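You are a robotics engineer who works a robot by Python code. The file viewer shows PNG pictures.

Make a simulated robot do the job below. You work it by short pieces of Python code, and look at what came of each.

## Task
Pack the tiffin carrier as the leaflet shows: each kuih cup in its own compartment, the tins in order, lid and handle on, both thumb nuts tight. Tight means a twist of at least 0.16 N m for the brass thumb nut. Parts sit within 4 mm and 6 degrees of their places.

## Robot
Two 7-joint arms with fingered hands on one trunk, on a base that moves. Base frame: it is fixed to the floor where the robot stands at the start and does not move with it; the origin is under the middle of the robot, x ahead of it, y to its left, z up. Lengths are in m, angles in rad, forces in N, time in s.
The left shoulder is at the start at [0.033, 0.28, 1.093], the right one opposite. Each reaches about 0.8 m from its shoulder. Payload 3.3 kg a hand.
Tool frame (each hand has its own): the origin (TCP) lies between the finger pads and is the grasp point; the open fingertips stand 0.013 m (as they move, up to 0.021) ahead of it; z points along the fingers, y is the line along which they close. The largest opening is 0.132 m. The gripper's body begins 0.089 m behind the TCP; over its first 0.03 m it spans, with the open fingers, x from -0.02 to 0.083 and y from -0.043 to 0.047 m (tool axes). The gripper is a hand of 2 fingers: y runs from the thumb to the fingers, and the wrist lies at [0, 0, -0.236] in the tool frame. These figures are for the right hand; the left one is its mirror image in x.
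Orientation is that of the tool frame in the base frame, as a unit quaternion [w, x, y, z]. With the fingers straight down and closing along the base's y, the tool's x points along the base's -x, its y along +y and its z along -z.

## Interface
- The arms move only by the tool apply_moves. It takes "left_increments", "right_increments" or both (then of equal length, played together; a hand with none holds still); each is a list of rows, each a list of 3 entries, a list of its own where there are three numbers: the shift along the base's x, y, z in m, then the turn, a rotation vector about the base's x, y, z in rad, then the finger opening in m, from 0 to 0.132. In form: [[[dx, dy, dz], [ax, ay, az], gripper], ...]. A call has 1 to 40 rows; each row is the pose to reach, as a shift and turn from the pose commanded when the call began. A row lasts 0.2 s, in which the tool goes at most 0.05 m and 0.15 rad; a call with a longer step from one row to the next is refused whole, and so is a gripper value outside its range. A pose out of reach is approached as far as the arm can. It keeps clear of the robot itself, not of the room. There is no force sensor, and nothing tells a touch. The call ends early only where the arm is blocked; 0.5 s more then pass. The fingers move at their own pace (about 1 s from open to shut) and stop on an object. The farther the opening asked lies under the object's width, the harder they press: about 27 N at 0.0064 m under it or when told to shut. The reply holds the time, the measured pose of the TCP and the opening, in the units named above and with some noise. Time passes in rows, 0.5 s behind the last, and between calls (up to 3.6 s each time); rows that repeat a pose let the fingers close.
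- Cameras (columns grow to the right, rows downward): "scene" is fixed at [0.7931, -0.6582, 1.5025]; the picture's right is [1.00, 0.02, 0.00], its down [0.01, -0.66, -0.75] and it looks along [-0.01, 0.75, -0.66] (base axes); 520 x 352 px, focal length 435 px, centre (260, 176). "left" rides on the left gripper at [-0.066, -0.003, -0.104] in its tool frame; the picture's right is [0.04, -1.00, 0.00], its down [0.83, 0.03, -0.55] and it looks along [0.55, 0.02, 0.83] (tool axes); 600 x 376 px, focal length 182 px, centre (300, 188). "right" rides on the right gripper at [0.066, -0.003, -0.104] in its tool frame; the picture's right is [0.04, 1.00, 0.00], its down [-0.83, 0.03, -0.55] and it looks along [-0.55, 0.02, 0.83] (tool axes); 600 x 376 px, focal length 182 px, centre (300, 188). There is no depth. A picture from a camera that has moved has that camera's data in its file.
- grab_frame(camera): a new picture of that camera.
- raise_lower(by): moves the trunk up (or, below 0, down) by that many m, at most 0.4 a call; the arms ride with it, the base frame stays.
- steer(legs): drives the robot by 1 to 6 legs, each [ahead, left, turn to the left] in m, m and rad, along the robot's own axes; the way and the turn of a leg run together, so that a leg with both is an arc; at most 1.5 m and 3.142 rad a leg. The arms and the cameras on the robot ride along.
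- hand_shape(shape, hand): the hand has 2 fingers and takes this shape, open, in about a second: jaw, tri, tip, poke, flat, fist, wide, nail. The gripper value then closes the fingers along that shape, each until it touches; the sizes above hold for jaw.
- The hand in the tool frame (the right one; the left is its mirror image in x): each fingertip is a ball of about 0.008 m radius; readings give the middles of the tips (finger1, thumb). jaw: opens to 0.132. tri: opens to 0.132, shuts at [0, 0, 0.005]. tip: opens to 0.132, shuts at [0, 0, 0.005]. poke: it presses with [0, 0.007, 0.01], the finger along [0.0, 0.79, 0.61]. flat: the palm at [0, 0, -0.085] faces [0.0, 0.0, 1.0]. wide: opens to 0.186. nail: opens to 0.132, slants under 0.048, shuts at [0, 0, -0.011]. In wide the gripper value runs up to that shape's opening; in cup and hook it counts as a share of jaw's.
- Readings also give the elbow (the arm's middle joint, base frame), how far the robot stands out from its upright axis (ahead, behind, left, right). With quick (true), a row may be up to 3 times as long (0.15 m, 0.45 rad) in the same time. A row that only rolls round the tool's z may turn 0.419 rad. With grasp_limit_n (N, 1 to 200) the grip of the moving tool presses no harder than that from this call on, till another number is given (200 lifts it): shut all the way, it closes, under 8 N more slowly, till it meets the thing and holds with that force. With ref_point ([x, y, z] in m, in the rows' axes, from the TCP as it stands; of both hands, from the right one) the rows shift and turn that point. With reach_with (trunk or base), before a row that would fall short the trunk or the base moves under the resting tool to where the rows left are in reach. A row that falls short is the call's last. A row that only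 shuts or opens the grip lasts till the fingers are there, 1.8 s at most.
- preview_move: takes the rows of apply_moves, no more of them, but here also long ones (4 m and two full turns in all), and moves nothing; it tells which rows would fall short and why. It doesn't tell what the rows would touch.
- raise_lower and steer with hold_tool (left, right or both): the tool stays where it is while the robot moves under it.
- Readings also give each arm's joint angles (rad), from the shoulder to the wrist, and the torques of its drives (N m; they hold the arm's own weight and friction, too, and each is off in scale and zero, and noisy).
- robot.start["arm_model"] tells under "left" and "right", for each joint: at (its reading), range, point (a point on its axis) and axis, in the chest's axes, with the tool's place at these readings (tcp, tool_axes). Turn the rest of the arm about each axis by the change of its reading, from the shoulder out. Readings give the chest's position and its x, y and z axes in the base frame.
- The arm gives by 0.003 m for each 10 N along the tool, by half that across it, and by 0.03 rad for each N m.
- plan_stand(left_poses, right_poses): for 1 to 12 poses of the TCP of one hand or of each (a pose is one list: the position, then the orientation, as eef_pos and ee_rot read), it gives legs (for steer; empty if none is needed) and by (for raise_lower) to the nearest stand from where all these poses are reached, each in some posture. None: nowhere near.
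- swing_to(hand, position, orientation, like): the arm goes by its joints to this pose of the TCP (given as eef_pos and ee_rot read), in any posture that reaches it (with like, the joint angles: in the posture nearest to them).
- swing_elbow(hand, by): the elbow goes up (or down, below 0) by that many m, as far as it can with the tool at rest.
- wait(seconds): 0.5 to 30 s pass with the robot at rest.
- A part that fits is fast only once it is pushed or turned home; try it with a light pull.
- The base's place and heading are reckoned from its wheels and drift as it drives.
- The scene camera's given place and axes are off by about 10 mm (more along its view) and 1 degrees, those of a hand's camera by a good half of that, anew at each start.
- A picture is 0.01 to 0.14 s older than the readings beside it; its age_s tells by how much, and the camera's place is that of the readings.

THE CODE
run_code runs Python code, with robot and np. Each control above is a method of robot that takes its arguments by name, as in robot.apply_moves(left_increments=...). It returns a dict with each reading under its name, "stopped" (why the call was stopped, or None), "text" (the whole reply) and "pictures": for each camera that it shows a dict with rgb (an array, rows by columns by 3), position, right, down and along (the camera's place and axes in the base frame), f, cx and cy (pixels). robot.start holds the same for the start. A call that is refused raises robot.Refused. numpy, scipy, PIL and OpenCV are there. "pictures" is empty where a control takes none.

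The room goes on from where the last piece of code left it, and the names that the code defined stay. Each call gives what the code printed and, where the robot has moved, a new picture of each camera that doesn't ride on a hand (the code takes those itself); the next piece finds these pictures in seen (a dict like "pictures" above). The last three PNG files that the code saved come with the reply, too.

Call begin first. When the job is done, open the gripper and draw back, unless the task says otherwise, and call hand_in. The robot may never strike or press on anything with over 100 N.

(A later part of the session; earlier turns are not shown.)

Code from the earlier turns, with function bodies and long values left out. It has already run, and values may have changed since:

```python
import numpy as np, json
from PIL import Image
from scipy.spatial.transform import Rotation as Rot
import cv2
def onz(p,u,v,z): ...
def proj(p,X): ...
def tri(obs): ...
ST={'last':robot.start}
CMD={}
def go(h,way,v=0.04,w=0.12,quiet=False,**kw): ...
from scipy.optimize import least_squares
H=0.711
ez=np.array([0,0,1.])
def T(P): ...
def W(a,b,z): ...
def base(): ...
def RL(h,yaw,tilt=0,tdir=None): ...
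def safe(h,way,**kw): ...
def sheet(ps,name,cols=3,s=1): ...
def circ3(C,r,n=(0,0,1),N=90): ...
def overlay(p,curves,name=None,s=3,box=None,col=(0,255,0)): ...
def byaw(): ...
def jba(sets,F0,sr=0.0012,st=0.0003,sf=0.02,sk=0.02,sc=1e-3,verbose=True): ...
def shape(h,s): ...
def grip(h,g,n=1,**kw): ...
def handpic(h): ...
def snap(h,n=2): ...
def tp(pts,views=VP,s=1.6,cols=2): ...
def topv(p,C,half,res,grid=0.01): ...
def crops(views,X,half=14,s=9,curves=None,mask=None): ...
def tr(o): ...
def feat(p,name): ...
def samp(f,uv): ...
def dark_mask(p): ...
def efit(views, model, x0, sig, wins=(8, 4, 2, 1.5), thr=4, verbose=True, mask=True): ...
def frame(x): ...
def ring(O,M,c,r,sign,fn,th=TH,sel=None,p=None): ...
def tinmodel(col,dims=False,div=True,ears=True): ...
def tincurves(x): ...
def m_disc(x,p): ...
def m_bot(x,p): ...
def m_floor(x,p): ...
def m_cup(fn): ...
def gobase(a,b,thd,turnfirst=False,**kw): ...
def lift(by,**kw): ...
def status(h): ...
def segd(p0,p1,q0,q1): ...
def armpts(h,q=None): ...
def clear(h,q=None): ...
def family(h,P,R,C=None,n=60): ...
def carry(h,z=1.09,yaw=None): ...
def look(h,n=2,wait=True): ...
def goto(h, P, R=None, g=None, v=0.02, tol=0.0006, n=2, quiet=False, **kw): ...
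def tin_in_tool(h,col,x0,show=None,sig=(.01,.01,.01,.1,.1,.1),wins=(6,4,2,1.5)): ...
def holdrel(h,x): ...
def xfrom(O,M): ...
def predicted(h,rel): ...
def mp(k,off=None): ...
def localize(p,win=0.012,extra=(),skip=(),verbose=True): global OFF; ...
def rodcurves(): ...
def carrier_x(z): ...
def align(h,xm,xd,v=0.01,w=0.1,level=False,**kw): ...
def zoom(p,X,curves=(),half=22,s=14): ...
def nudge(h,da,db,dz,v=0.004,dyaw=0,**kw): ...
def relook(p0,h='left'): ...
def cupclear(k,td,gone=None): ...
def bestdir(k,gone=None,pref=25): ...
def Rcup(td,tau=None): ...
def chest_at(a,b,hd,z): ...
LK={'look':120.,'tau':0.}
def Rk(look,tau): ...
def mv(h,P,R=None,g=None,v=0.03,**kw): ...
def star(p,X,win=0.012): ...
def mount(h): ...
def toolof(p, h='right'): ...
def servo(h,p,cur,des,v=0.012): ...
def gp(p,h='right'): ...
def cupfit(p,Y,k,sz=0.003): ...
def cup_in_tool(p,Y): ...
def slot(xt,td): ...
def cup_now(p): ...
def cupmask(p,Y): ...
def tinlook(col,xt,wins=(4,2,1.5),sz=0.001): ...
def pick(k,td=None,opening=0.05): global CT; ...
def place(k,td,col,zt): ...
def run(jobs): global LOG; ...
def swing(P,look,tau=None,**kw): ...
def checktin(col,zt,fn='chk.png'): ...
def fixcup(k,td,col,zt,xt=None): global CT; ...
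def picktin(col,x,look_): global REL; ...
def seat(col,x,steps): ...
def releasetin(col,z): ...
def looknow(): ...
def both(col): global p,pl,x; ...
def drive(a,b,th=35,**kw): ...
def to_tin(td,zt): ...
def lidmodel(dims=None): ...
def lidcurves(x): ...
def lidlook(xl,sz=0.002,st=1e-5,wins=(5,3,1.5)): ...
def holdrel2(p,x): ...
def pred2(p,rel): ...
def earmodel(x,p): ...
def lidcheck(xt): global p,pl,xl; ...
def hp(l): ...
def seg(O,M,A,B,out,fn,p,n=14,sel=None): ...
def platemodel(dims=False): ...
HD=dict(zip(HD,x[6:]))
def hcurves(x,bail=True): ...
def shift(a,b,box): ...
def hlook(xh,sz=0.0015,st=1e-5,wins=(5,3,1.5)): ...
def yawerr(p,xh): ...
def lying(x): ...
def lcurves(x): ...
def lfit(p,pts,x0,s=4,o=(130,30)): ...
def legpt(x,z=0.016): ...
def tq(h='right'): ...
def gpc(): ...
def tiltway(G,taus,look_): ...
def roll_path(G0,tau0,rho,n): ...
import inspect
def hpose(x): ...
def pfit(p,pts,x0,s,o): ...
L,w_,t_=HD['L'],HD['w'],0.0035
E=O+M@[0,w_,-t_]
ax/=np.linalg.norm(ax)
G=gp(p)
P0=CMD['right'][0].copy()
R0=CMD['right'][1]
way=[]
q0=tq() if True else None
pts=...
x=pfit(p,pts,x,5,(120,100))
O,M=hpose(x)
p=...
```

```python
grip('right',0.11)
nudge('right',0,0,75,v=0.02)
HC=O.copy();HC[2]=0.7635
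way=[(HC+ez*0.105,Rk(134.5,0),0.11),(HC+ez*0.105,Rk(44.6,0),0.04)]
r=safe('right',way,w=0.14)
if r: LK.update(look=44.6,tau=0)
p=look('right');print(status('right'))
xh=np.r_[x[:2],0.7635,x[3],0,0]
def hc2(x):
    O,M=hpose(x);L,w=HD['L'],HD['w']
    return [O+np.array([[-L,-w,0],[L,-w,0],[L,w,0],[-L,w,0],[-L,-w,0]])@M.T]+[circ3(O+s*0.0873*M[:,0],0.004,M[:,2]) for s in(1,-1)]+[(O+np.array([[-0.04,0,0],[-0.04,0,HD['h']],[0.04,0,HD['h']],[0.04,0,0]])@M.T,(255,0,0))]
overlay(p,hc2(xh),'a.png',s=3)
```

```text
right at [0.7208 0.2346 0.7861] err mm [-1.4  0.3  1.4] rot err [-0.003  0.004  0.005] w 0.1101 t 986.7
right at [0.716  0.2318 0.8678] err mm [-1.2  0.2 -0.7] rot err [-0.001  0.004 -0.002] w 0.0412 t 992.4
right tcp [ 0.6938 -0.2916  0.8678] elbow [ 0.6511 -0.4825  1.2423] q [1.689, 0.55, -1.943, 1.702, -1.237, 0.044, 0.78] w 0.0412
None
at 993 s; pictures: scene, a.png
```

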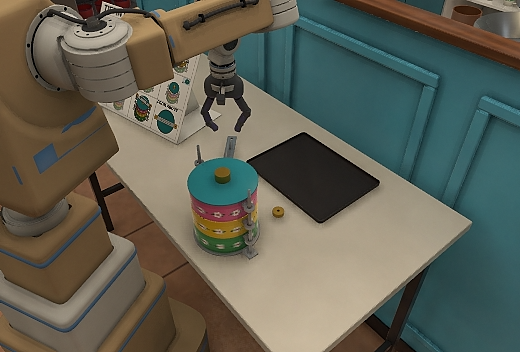

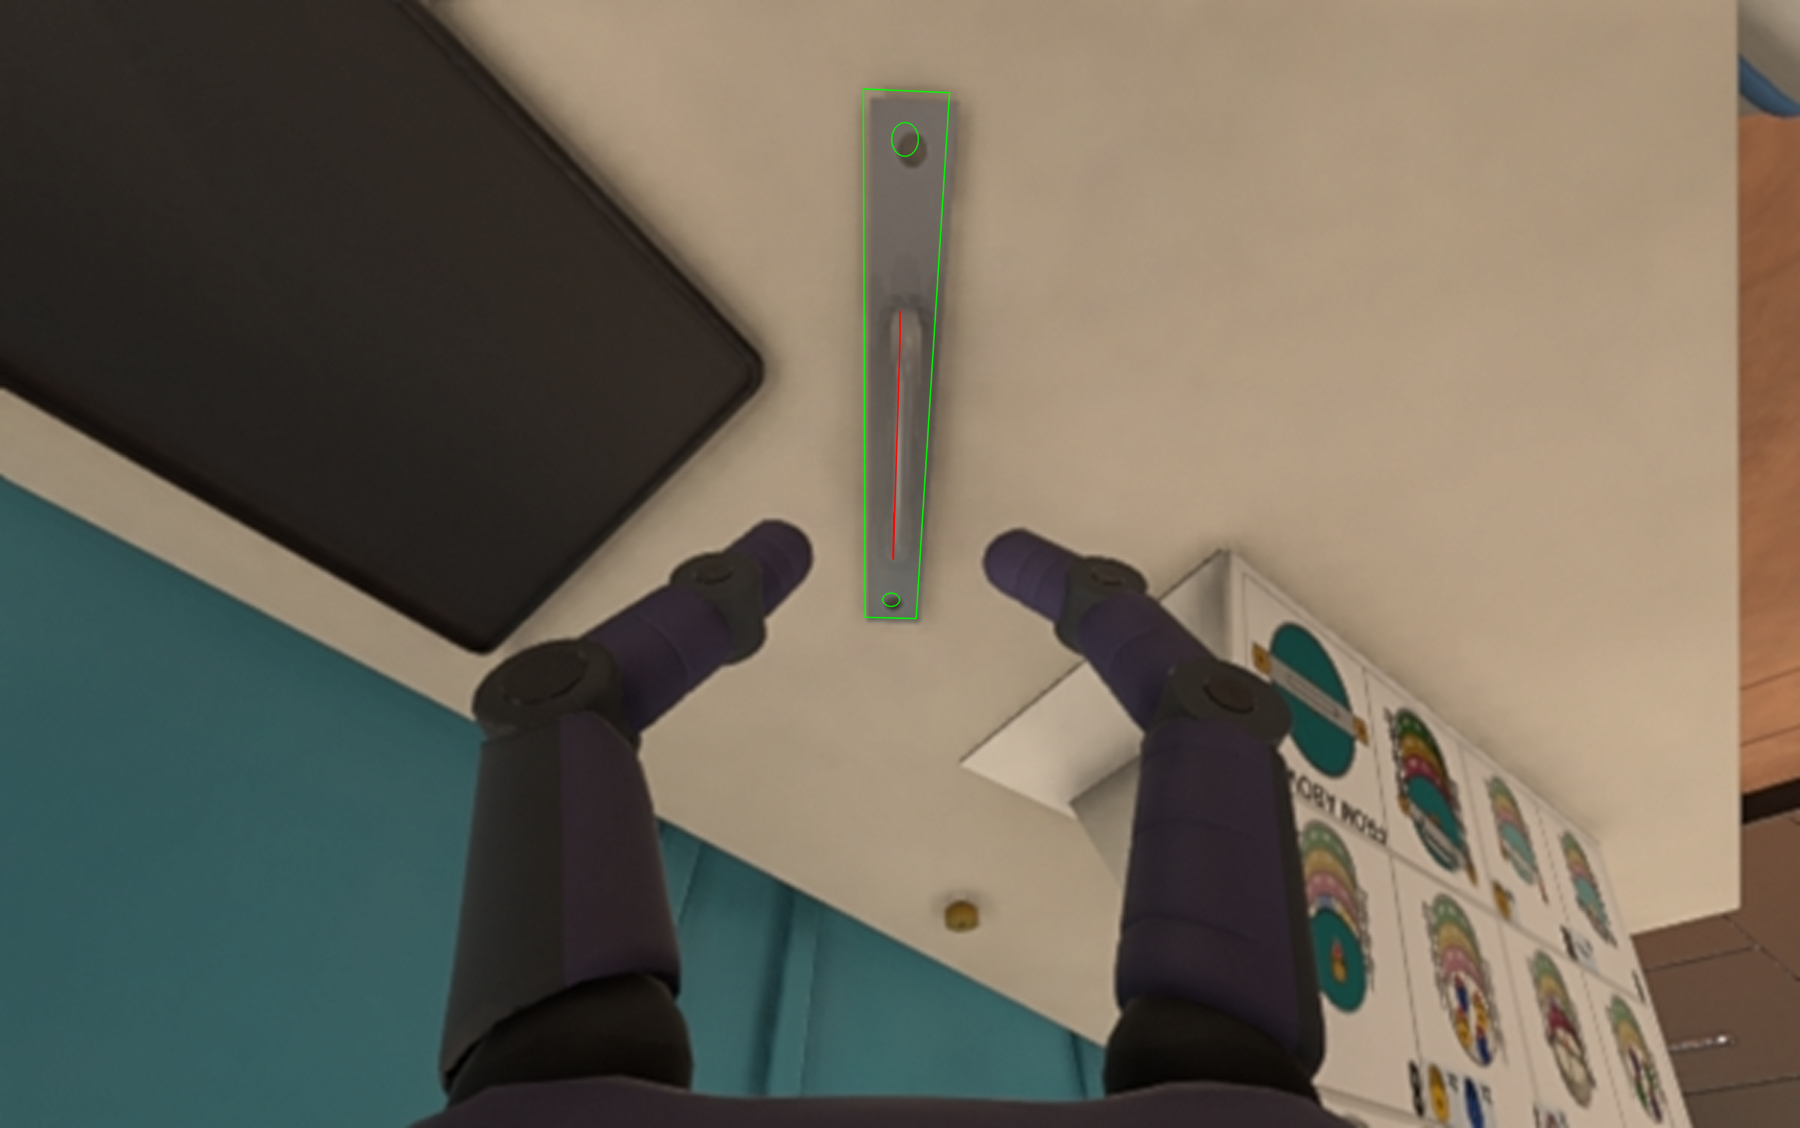

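```python
print('nut2 odom',T(onz(p,961/3,915/3,0.766)))
N2o=T(onz(p,961/3,915/3,0.766))
def pfit3(p,pts,x0,s,o):
    def r(y):
        O,M=hpose([y[0],y[1],y[2],y[3],0,0]);return np.r_[np.concatenate([proj(p,O+M@np.array(l))-(np.array(uv)/s+o) for l,uv in pts]),(y[2]-0.7635)/0.002]
    so=least_squares(r,x0[:4],x_scale=[0.003]*3+[0.03]);print('res',np.round(so.fun,1));return np.r_[so.x,0,0]
pts=[((-L,-w_,0),(870,98)),((-L,w_,0),(956,101)),((-0.0873,0,0),(912,149)),((0.0873,0,0),(892,602)),((L,-w_,0),(866,620)),((L,w_,0),(918,622))]
xh=pfit3(p,pts,xh,3,(0,0));print(xh[:3],np.degrees(xh[3]),'gp',T(gp(p)))
O,M=hpose(xh);d=O+M@[0,0,HD['h']+0.022]-gp(p)
go('right',[(CMD['right'][0]+d,Rk(np.degrees(xh[3]),0),0.03)],v=0.015);LK['look']=np.degrees(xh[3])
p=look('right');print('gp in handle',M.T@(gp(p)-O))
overlay(p,hc2(xh),'a.png',s=5,box=(200,0,400,280))
```

```text
nut2 odom [0.9349 0.0329 0.766 ]
res [ 0.2 -0.1  0.   0.4 -0.2 -0.3  0.2  0.3  0.2  0.  -0.3 -0.1 -0.1]
[ 0.695  -0.2902  0.7634] 44.173172330261465 gp [ 0.6929 -0.2932  0.8634]
right at [0.7181 0.2341 0.8258] err mm [ 1.2 -1.2 -1.2] rot err [-0.001  0.004  0.005] w 0.03 t 994.0
gp in handle [ 0.0004 -0.0008  0.0587]
at 994 s; pictures: scene, a.png
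```

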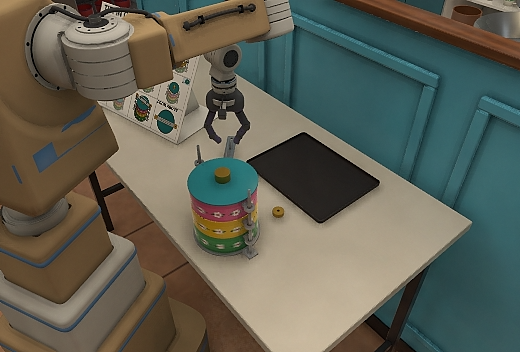

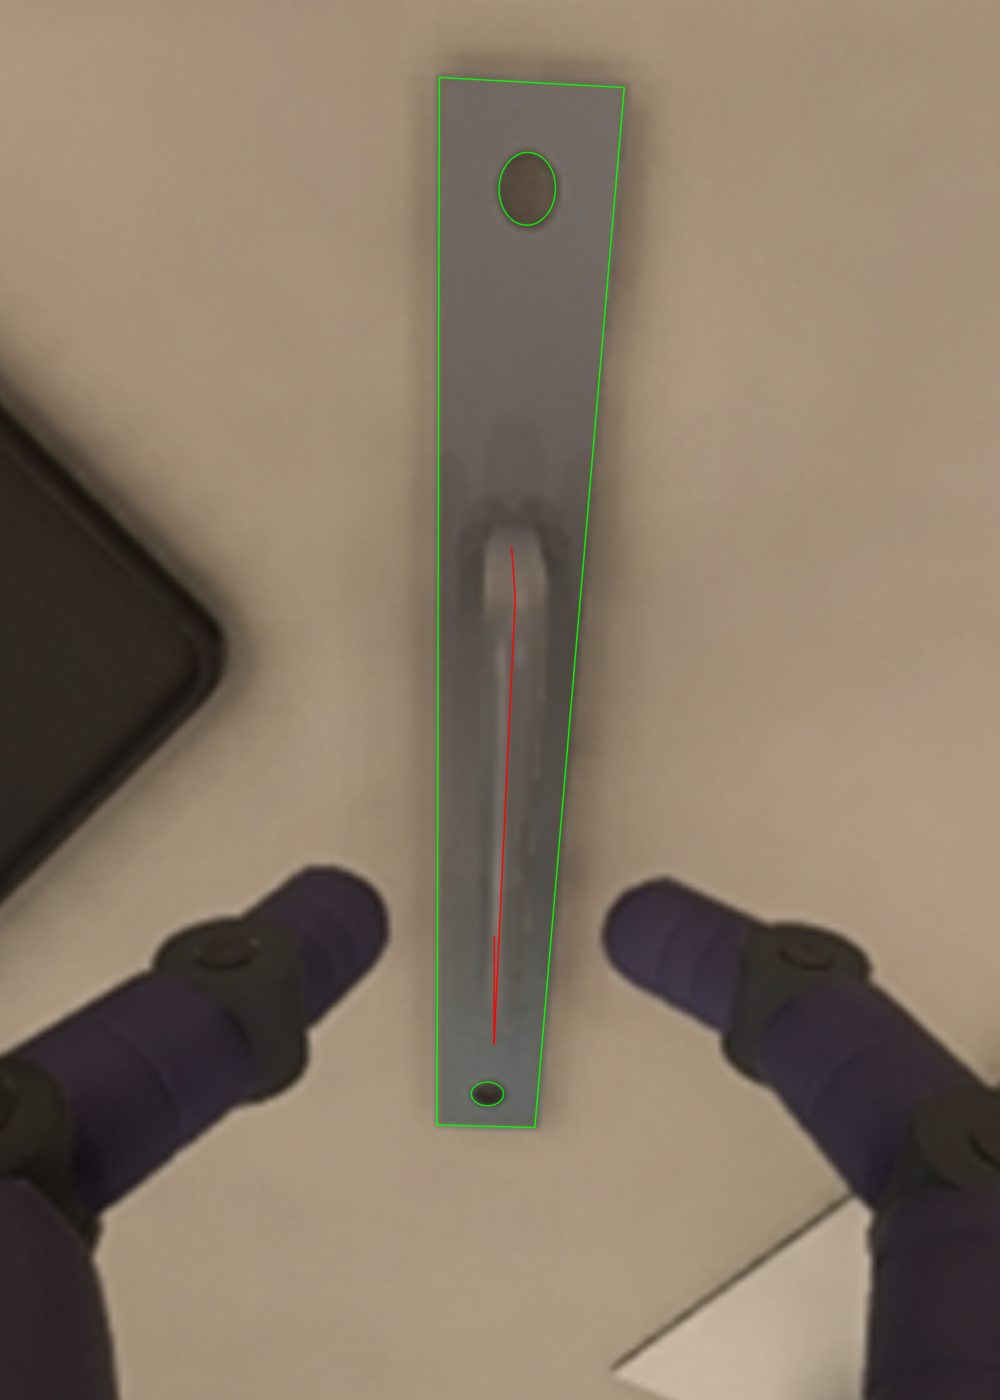

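```python
d=O+M@[0,0,HD['h']-0.0035]-gp(p)
go('right',[(CMD['right'][0]+d,None,0.024)],v=0.01)
p=look('right');g=M.T@(gp(p)-O);print('gp in handle',g)
grip('right',0.0,n=3,grasp_limit_n=5)
p1=look('right')
nudge('right',0,0,8,v=0.004)
ps=[p1];
for i in range(3):
    r=robot.wait(seconds=[1,10,20][i]);ST['last']=r;print(r['time_s'],r['right_gripper_width']);ps.append(snap('right'))
sheet([cv2.resize(np.asarray(q['rgb'])[0:260,240:360],None,fx=4,fy=4,interpolation=cv2.INTER_CUBIC) for q in ps],'a.png',cols=4)
```

```text
right at [0.7157 0.2343 0.8011] err mm [-0.4 -0.6 -0.2] rot err [-0.001  0.004  0.005] w 0.0253 t 995.5
gp in handle [-0.0004 -0.001   0.0326]
right at [0.7158 0.2342 0.8009] err mm [-0.3 -0.7 -0.4] rot err [-0.001  0.004  0.005] w 0.005 t 997.7
1000.0 0.005
1010.0 0.005
1030.0 0.0052
at 1030 s; pictures: scene, a.png
```

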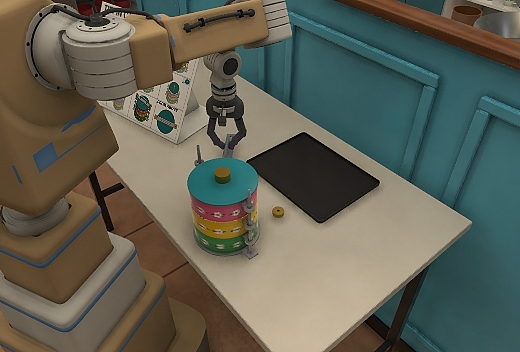

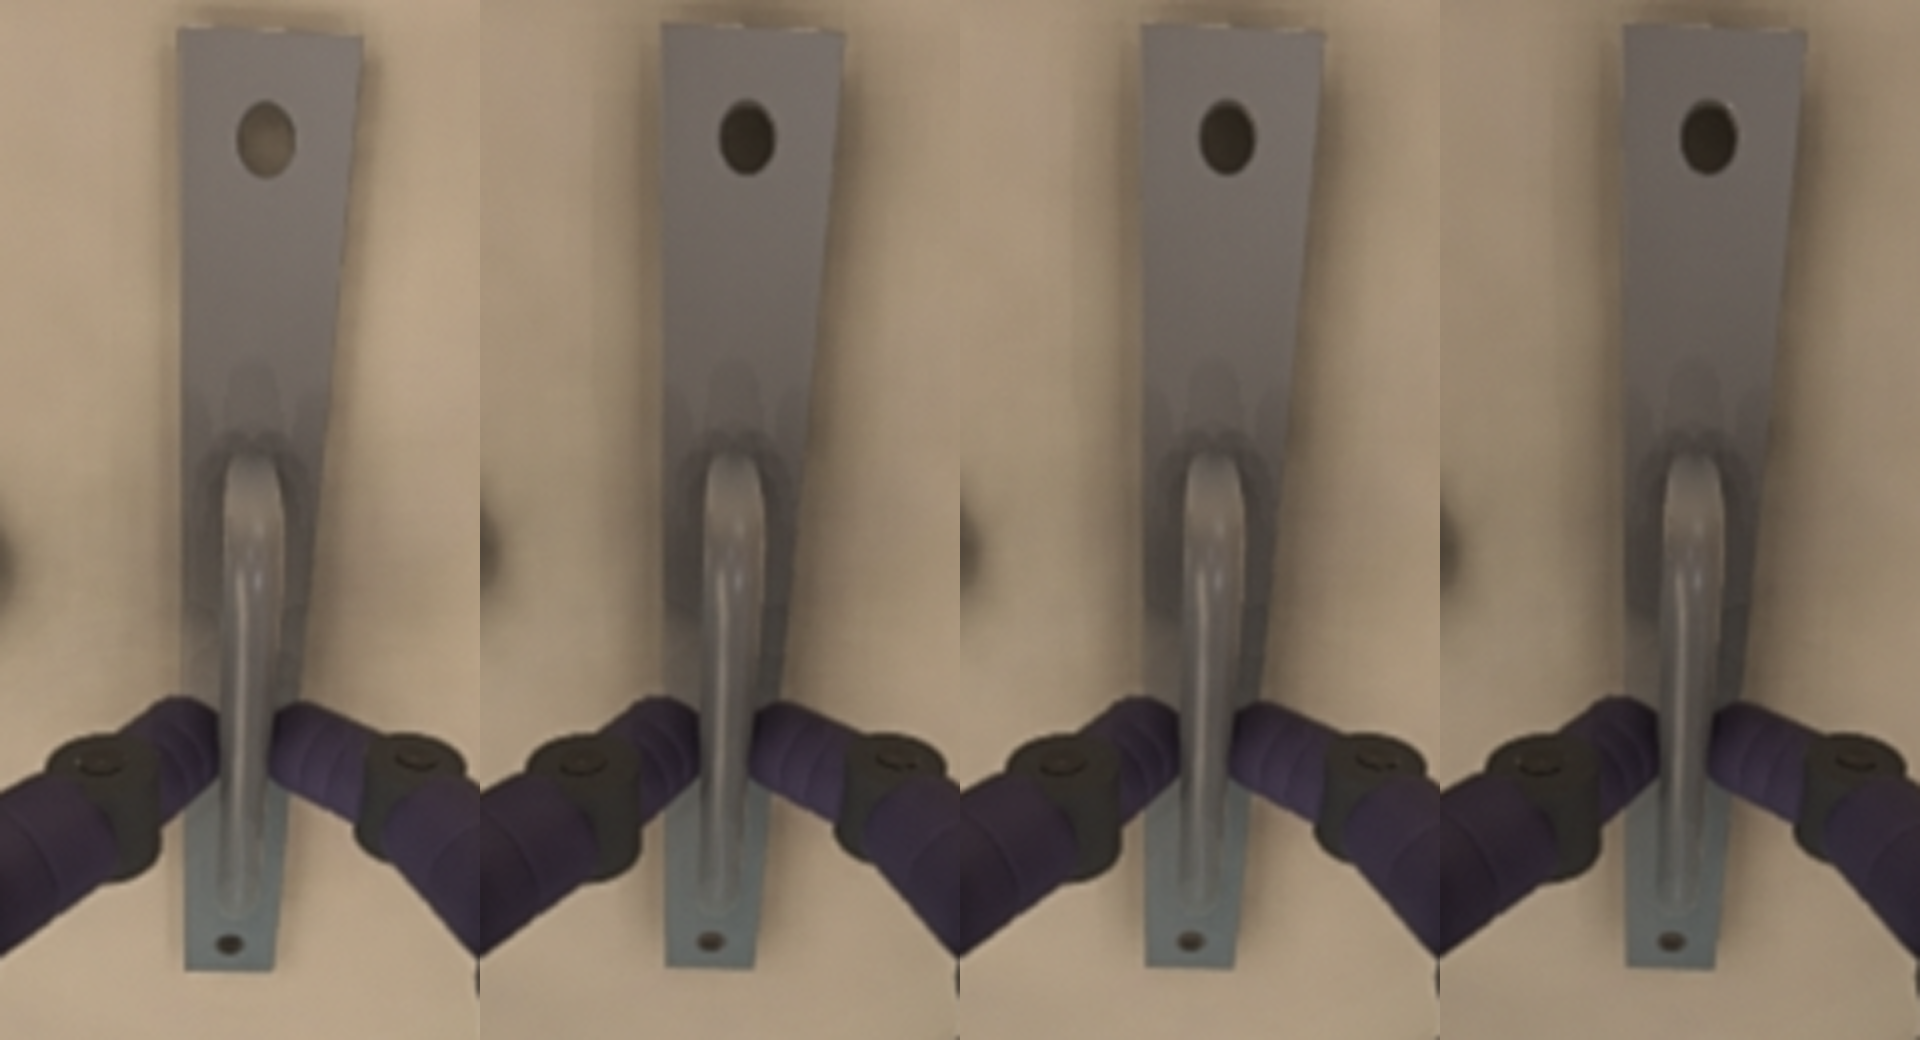

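```python
def crop(q,box=(240,0,360,260),s=4): return cv2.resize(np.asarray(q['rgb'])[box[1]:box[3],box[0]:box[2]],None,fx=s,fy=s,interpolation=cv2.INTER_CUBIC)
ps=[ps[-1]]
nudge('right',0,0,30,v=0.008)
r=safe('right',[(CMD['right'][0],Rk(88,0),None)],w=0.07);LK['look']=88
ps.append(look('right'))
assert 0.003<ST['last']['right_gripper_width']<0.008
r=safe('right',[(W(0.68,-0.285,0.92),None,None)],v=0.015)
ps.append(look('right'))
assert 0.003<ST['last']['right_gripper_width']<0.008
r=safe('right',[(W(0.66,-0.28,1.025),None,None)],v=0.015)
ps.append(look('right'))
print(status('right'))
sheet([crop(q) for q in ps],'a.png',cols=4)
Image.fromarray(np.asarray(ps[-1]['rgb'])).resize((1200,752),Image.LANCZOS).save('b.png')
```

```text
right at [0.7161 0.2355 0.8399] err mm [0.  0.6 0.6] rot err [ 0.006  0.008 -0.   ] w 0.0051 t 1033.8
right at [0.7008 0.2275 0.9191] err mm [-0.4 -0.3 -0.9] rot err [ 0.007  0.005 -0.001] w 0.0051 t 1035.9
right at [0.6821 0.2194 1.0256] err mm [-0.7  0.8  0.6] rot err [-0.002  0.005 -0.003] w 0.0051 t 1038.5
right tcp [ 0.6611 -0.2778  1.0243] elbow [ 0.6179 -0.4839  1.3694] q [2.19, 0.494, -2.016, 1.915, -1.258, 0.447, 0.253] w 0.0051
None
at 1039 s; pictures: scene, a.png, b.png
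```

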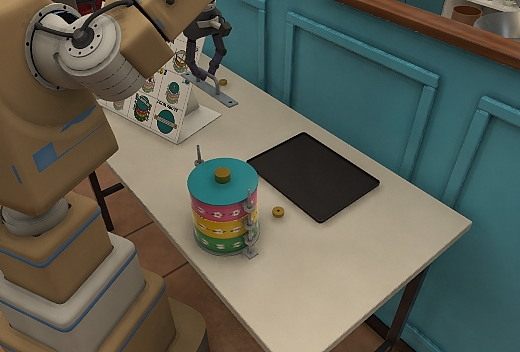

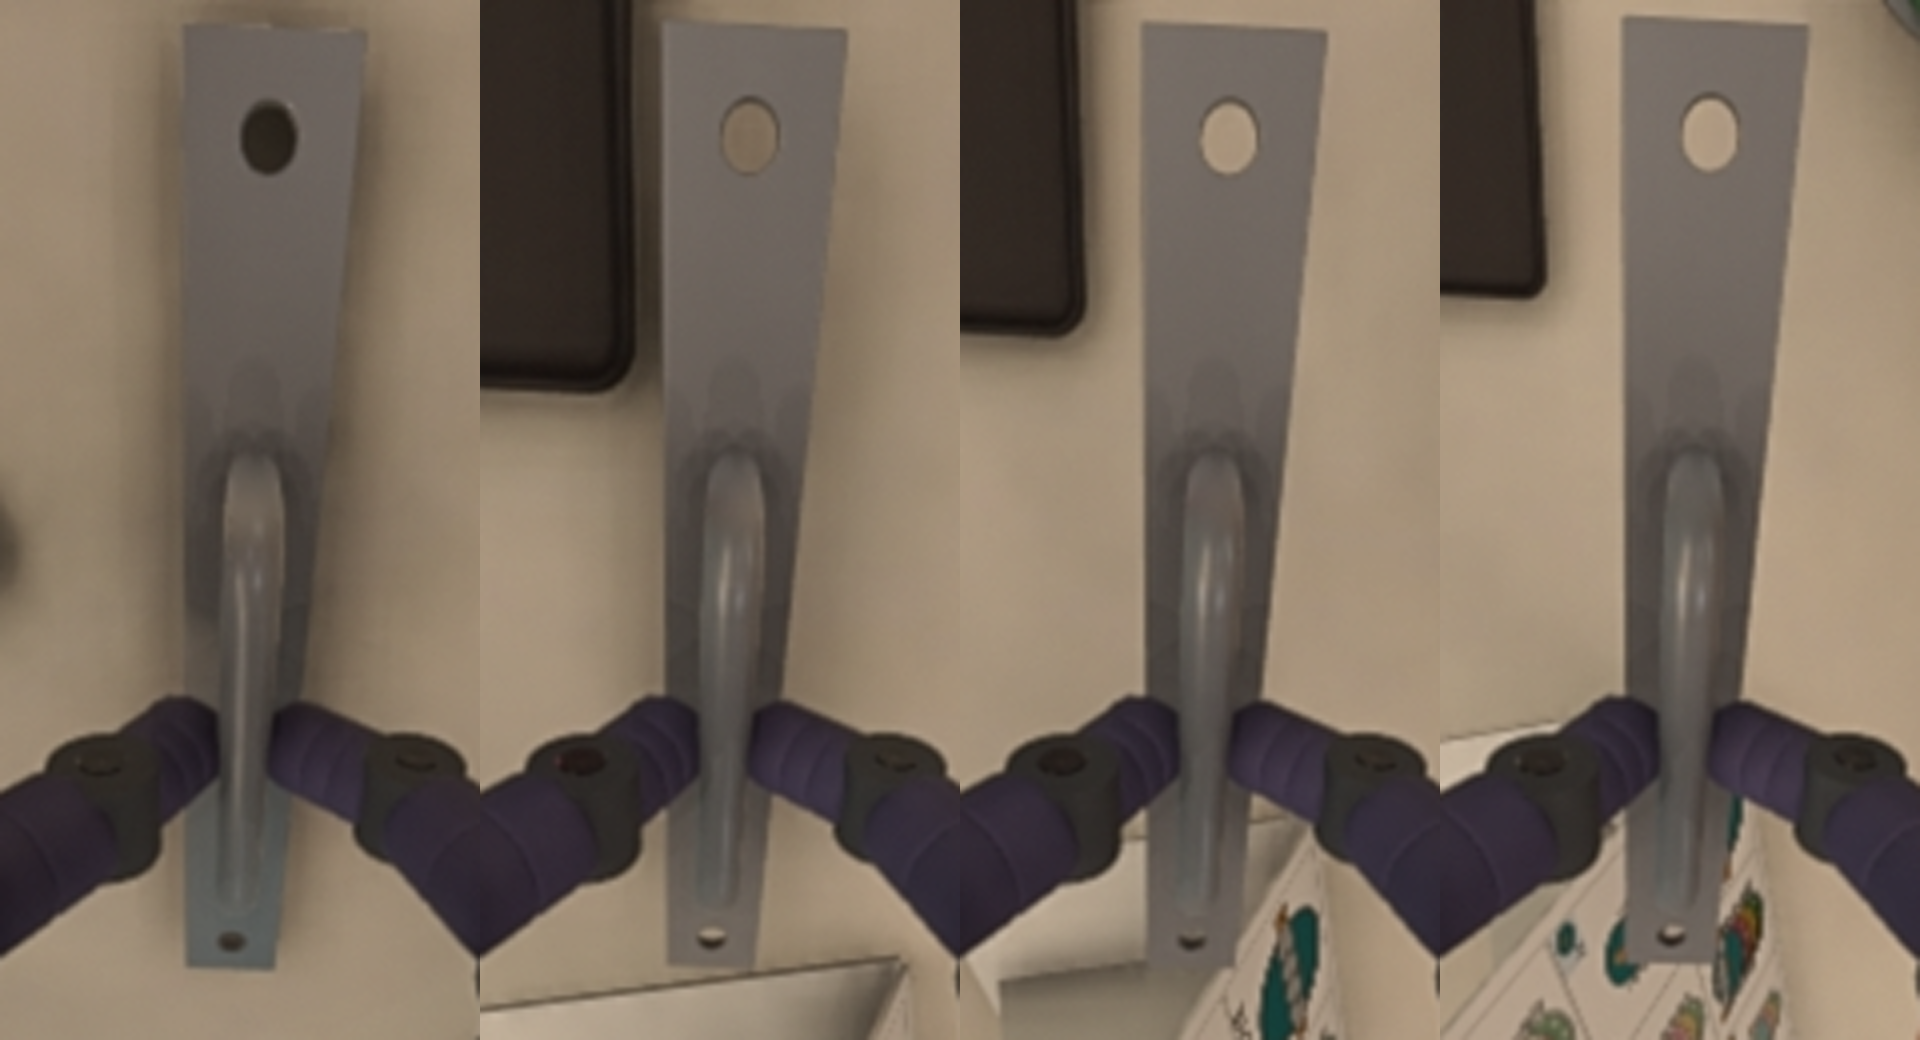

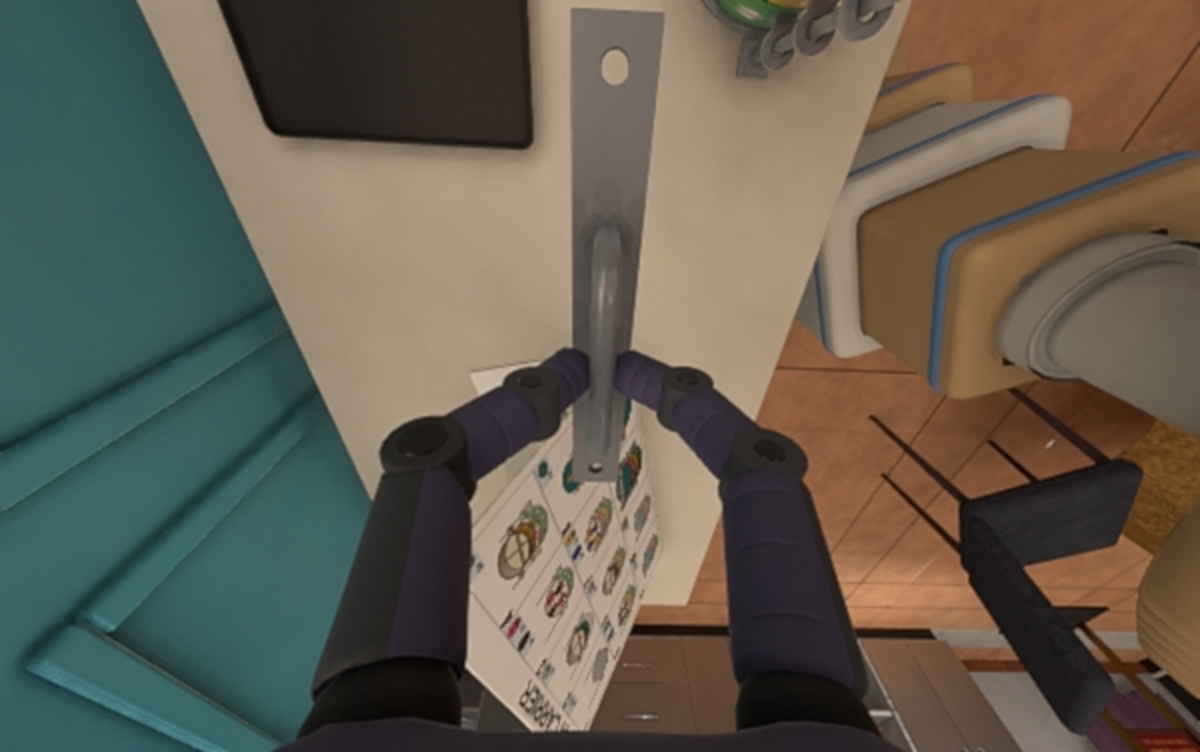

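```python
nudge('right',0.0,0,12,v=0.01)
drive(0.12,-0.43,20)
print(base(),LK);print(status('right'));print(status('left'))
p=look('right')
overlay(p,rodcurves(),'a.png',s=3)
```

```text
base a,b,th [ 0.1188 -0.443 ] 0.315 stopped None t 1042.5
(np.float64(0.11881378795002237), np.float64(-0.442962418036753), 0.31500000000000006) {'look': np.float64(82.13307176471227), 'tau': 0}
right tcp [ 0.5447 -0.5461  1.0364] elbow [ 0.4725 -0.7416  1.3837] q [2.26, 0.482, -2.075, 1.918, -1.21, 0.494, 0.258] w 0.0051
None
left tcp [ 0.3872 -0.1447  1.0901] elbow [ 0.2106 -0.0154  1.4209] q [2.419, 0.424, -2.028, 1.962, -1.208, 0.654, 0.951] w 0.1318
None
at 1043 s; pictures: scene, a.png
```

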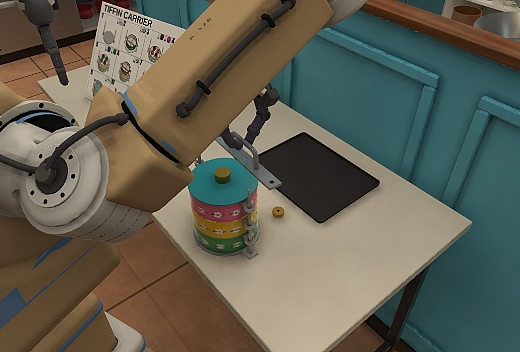

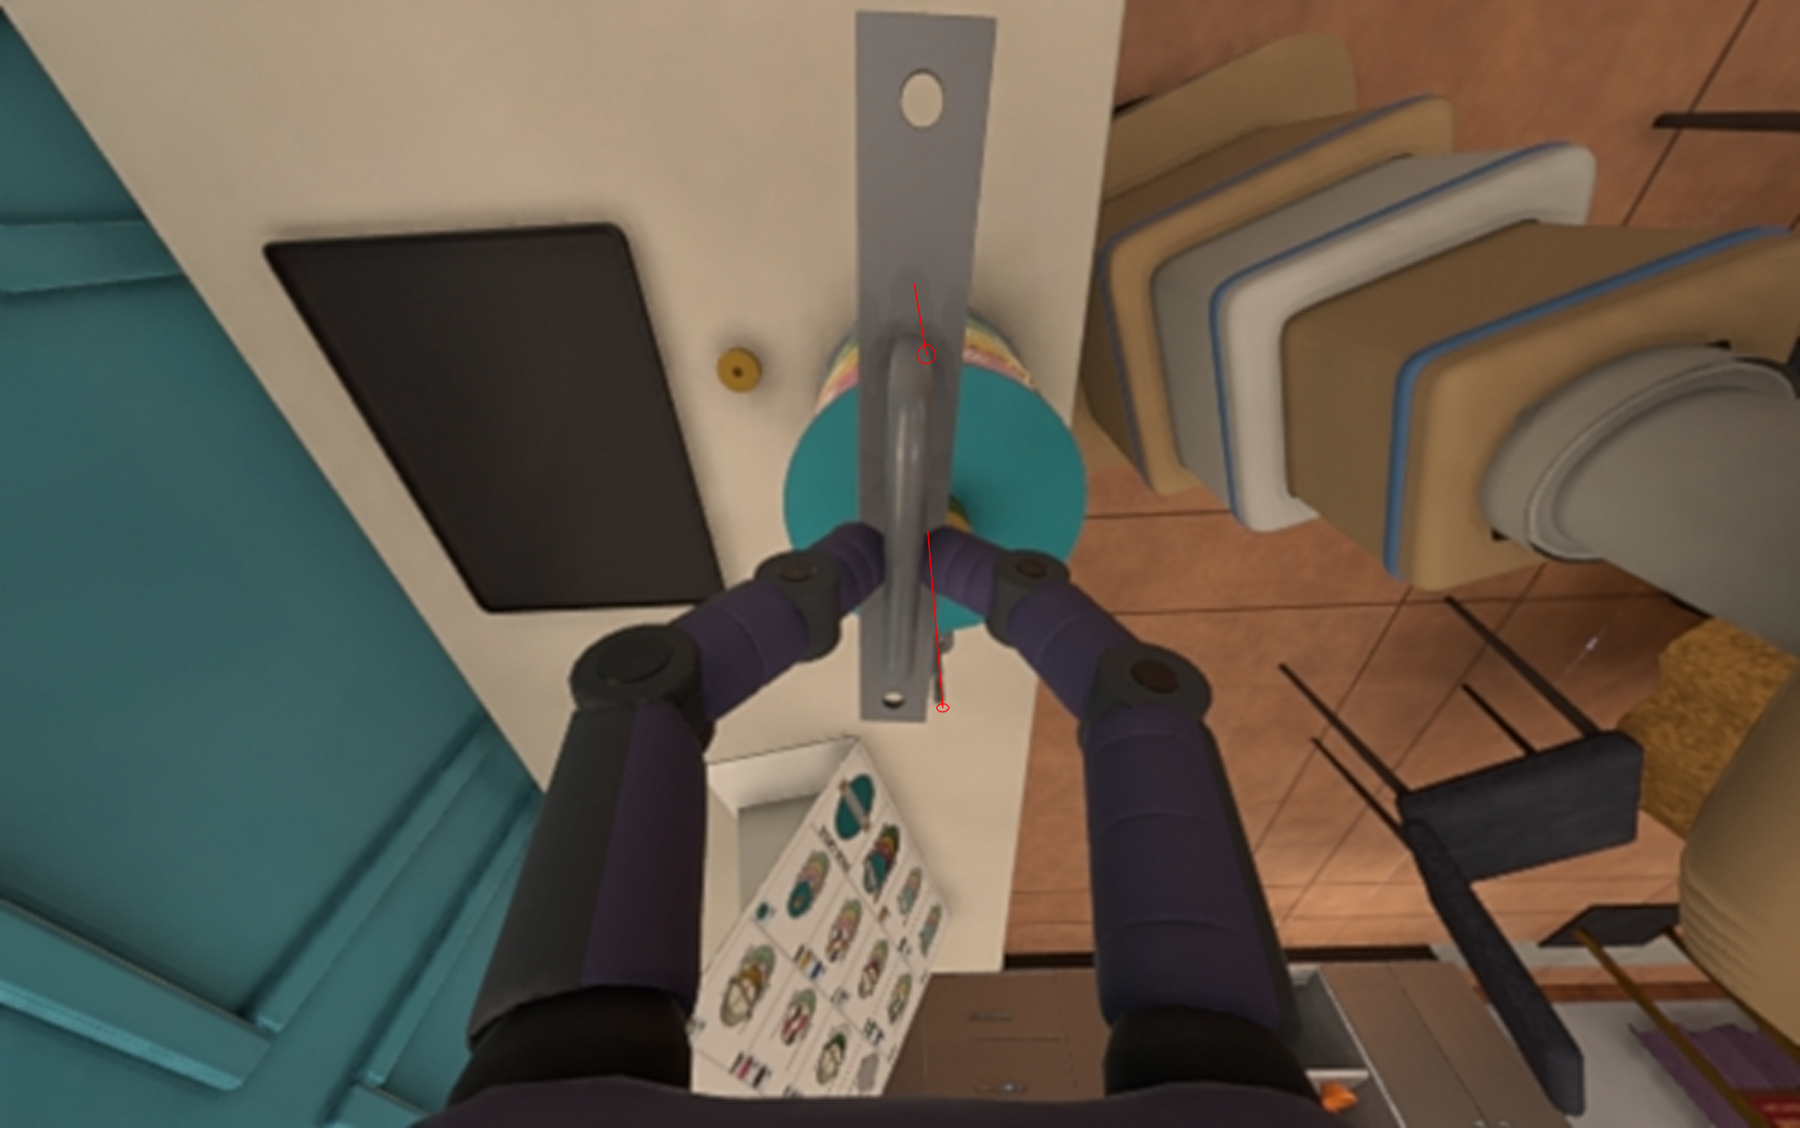

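```python
cx=carrier_x(0.946);print(cx,np.degrees(cx[3]))
lk=np.degrees(cx[3])
r=safe('right',[(W(cx[0]+0.028,cx[1],1.03),Rk(lk,0),None),(W(cx[0]+0.028,cx[1],1.0),None,None)],v=0.012,w=0.05);LK['look']=lk
safe('left',[(mp([0.505,-0.26,0.975]),RL('left',-85,12,-50),None)],w=0.15)
p=look('right');pl=snap('left')
overlay(p,rodcurves(),'a.png',s=5,box=(220,0,420,290))
overlay(pl,rodcurves(),'b.png',s=3)
print(ST['last']['right_gripper_width'])
```

```text
[ 0.5345 -0.4847  0.946   1.5425  0.      0.    ] 88.3801290051635
right at [ 0.7419 -0.001   1.0001] err mm [-0.6 -0.9  0.1] rot err [ 0.     0.    -0.001] w 0.0051 t 1045.9
left at [0.5695 0.1212 0.9736] err mm [-1.   1.4 -1.4] rot err [-0.001 -0.    -0.001] w 0.1318 t 1048.3
0.0051
at 1049 s; pictures: scene, a.png, b.png
```

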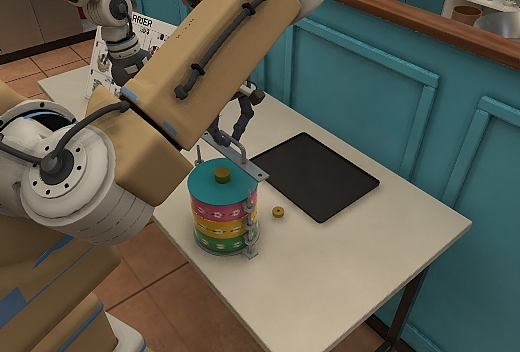

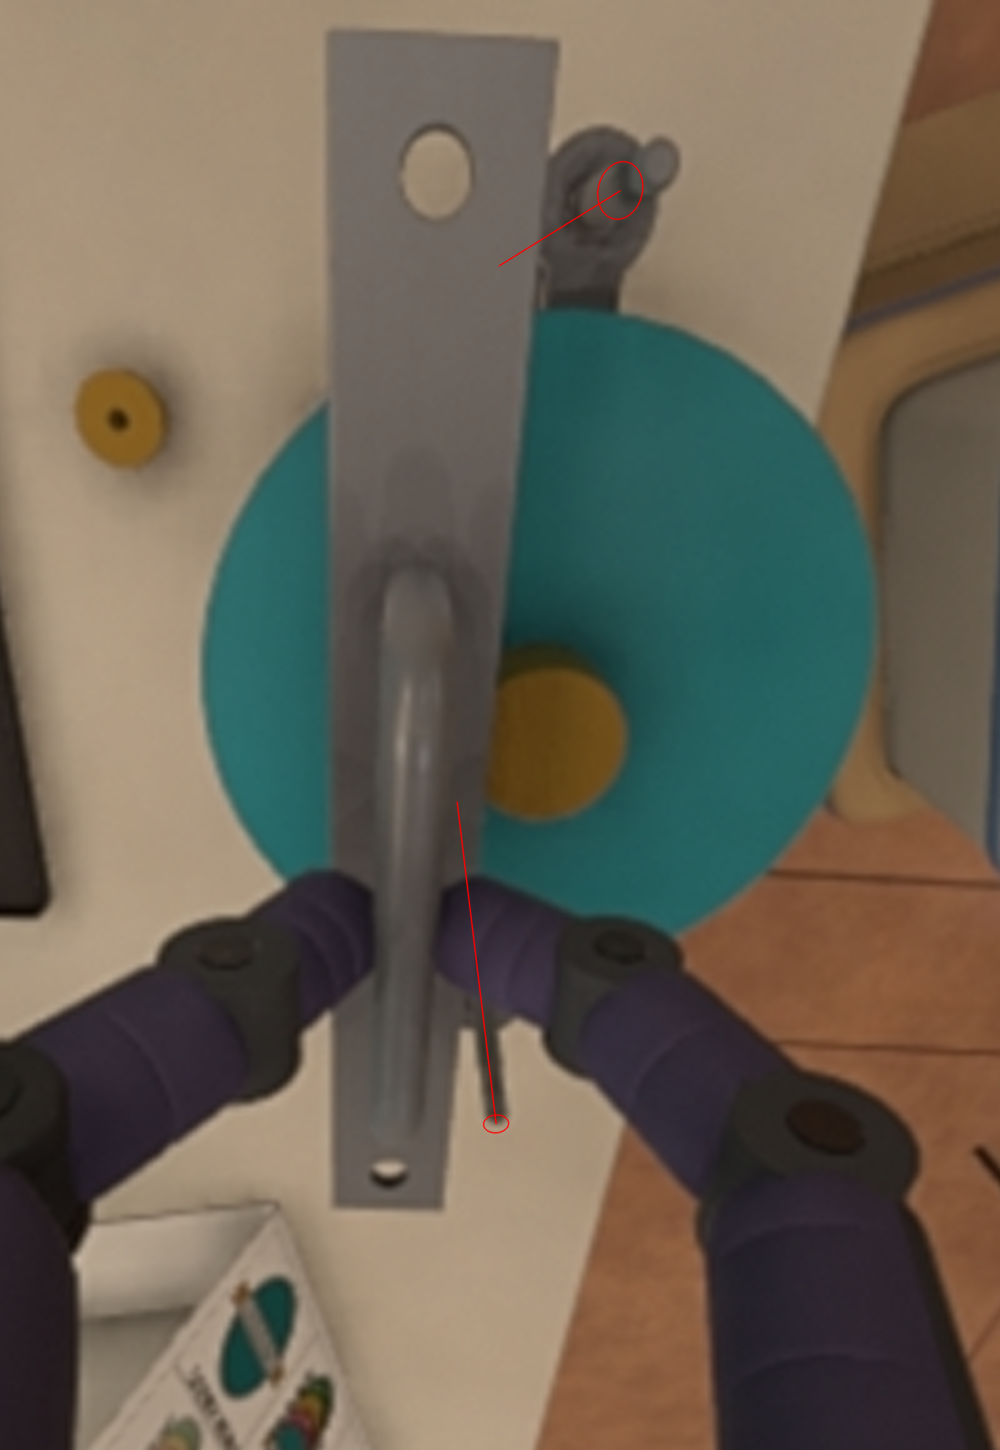

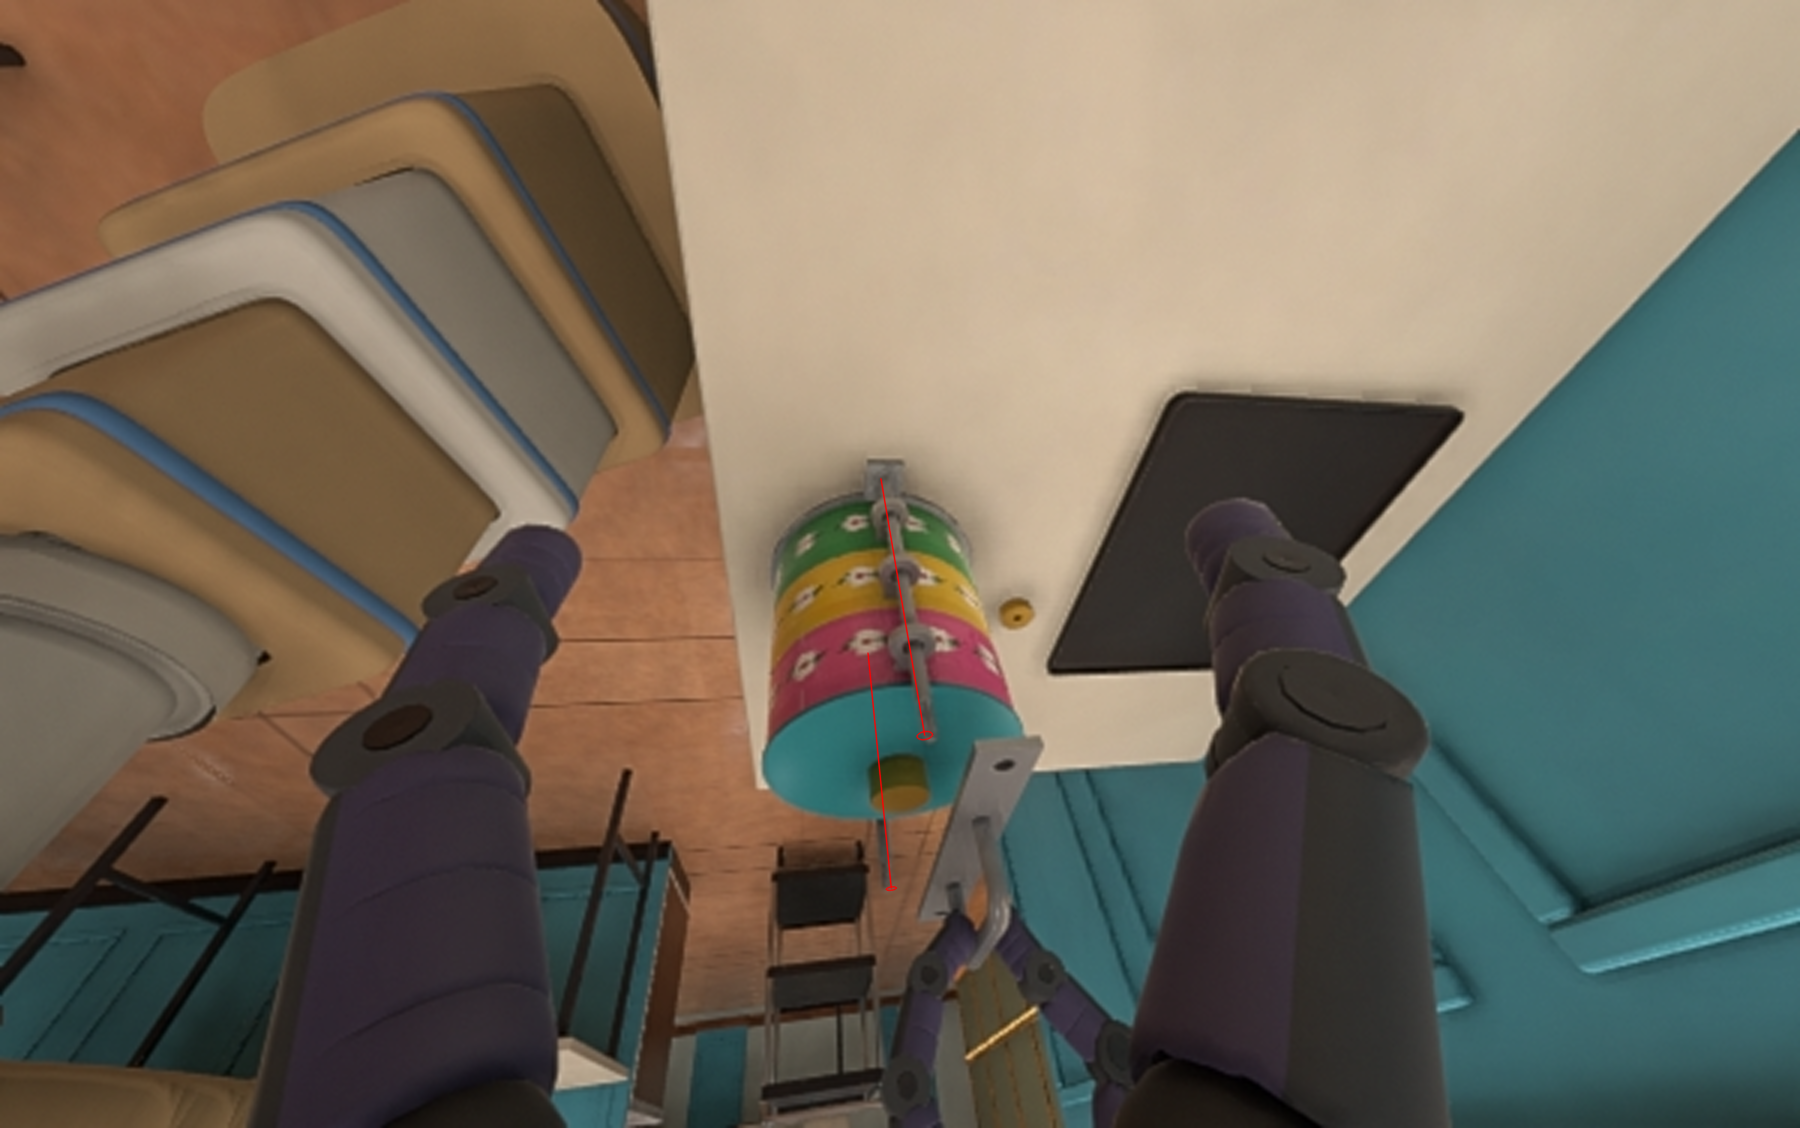

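```python
GH=np.array([-0.0004,0,0.0326])
def hfit(p,pts,s,o,x0=None):
    G=gp(p)
    if x0 is None: x0=np.r_[T(G-ez*0.0326),np.radians(LK['look']),0,0]
    def r(x):
        O,M=hpose(x);g=M.T@(G-O)
        return np.r_[np.concatenate([proj(p,O+M@np.array(l))-(np.array(uv)/s+o) for l,uv in pts])/0.3,(g[2]-GH[2])/0.001,g[1]/0.0007,(g[0]-GH[0])/0.002,x[5]/0.03]
    so=least_squares(r,x0,x_scale=[0.003]*3+[0.03]*3);print('res',np.round(so.fun,1));return so.x
HP=[(-L,-w_,0),(-L,w_,0),(-0.0873,0,0),(0.0873,0,0),(L,-w_,0),(L,w_,0)]
xh=hfit(p,list(zip(HP,[(328,30),(560,40),(436,171),(388,1173),(333,1207),(443,1210)])),5,(220,0))
O,M=hpose(xh);print(xh[:3],np.degrees(xh[3:]),'gp in handle',M.T@(gp(p)-O))
hR,hL=O-0.0873*M[:,0],O+0.0873*M[:,0]
rR=onz(p,659/5+220,161/5,0.946);rL=onz(p,496/5+220,1118/5,0.946);kn=onz(p,545/5+220,743/5,0.933)
print('holes',T(hR),T(hL));print('rods',T(rR),T(rL),np.linalg.norm(rR-rL),'knob',T(kn),'mid',T((rR+rL)/2),np.degrees(np.arctan2(*(T(rL)-T(rR))[[1,0]])))
print('left cam',T(pl['position']),'rodL by left',T(onz(pl,929/3,737/3,0.946)),'hole by left',T(onz(pl,1004/3,765/3,hL[2])))
print('tri rodL',T(tri([(p,496/5+220,1118/5),(pl,929/3,737/3)])) if False else '')
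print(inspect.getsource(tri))
```

```text
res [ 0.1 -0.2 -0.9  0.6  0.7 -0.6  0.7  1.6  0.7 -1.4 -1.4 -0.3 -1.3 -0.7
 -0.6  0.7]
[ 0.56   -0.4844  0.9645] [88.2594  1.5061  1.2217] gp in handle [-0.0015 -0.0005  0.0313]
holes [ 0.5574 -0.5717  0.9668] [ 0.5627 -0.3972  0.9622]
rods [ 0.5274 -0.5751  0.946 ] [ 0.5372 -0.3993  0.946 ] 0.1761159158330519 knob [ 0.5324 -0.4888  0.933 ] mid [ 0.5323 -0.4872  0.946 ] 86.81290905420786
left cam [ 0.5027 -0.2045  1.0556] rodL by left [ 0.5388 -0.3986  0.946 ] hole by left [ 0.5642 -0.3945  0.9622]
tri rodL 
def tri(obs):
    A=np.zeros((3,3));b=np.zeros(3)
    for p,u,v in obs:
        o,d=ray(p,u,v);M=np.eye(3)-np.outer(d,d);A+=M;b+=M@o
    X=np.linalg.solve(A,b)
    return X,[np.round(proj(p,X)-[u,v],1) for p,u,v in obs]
at 1049 s; pictures: none, as the robot has not moved
```

```python
RODS=dict(R=rR.copy(),L=rL.copy())
nudge('right',-27.7,-2.8,0,v=0.006,dyaw=-1.45);LK['look']-=1.45
nudge('right',0,0,-6,v=0.003)
safe('left',[(CMD['left'][0]+W(0.042,-0.05,0),RL('left',-92,12,-50),None)],v=0.015)
p=look('right',3);pl=snap('left',3)
def cr(p,X,half=30,s=15):
    u,v=proj(p,X);u0,v0=int(round(u))-half,max(0,int(round(v))-half);im=crop(p,(u0,v0,u0+2*half,v0+2*half),s).copy();cv2.putText(im,'%d,%d s%d'%(u0,v0,s),(2,14),0,0.55,(255,255,0),1);return im
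def views(p,pl,name='a.png'):
    sheet([cr(p,RODS['R'],22,15),cr(p,RODS['L'],22,15),cr(pl,RODS['L'],22,15)],name,cols=3)
views(p,pl)
Image.fromarray(crop(pl,(200,100,400,376),5)).save('b.png')
print(T(pl['position']),ST['last']['right_gripper_width'])
```

```text
left at [0.637  0.1086 0.9742] err mm [ 2.  -0.8 -0.8] rot err [-0.001  0.008 -0.001] w 0.1318 t 1053.2
[ 0.551  -0.2578  1.0577] 0.0051
at 1054 s; pictures: scene, a.png, b.png
```

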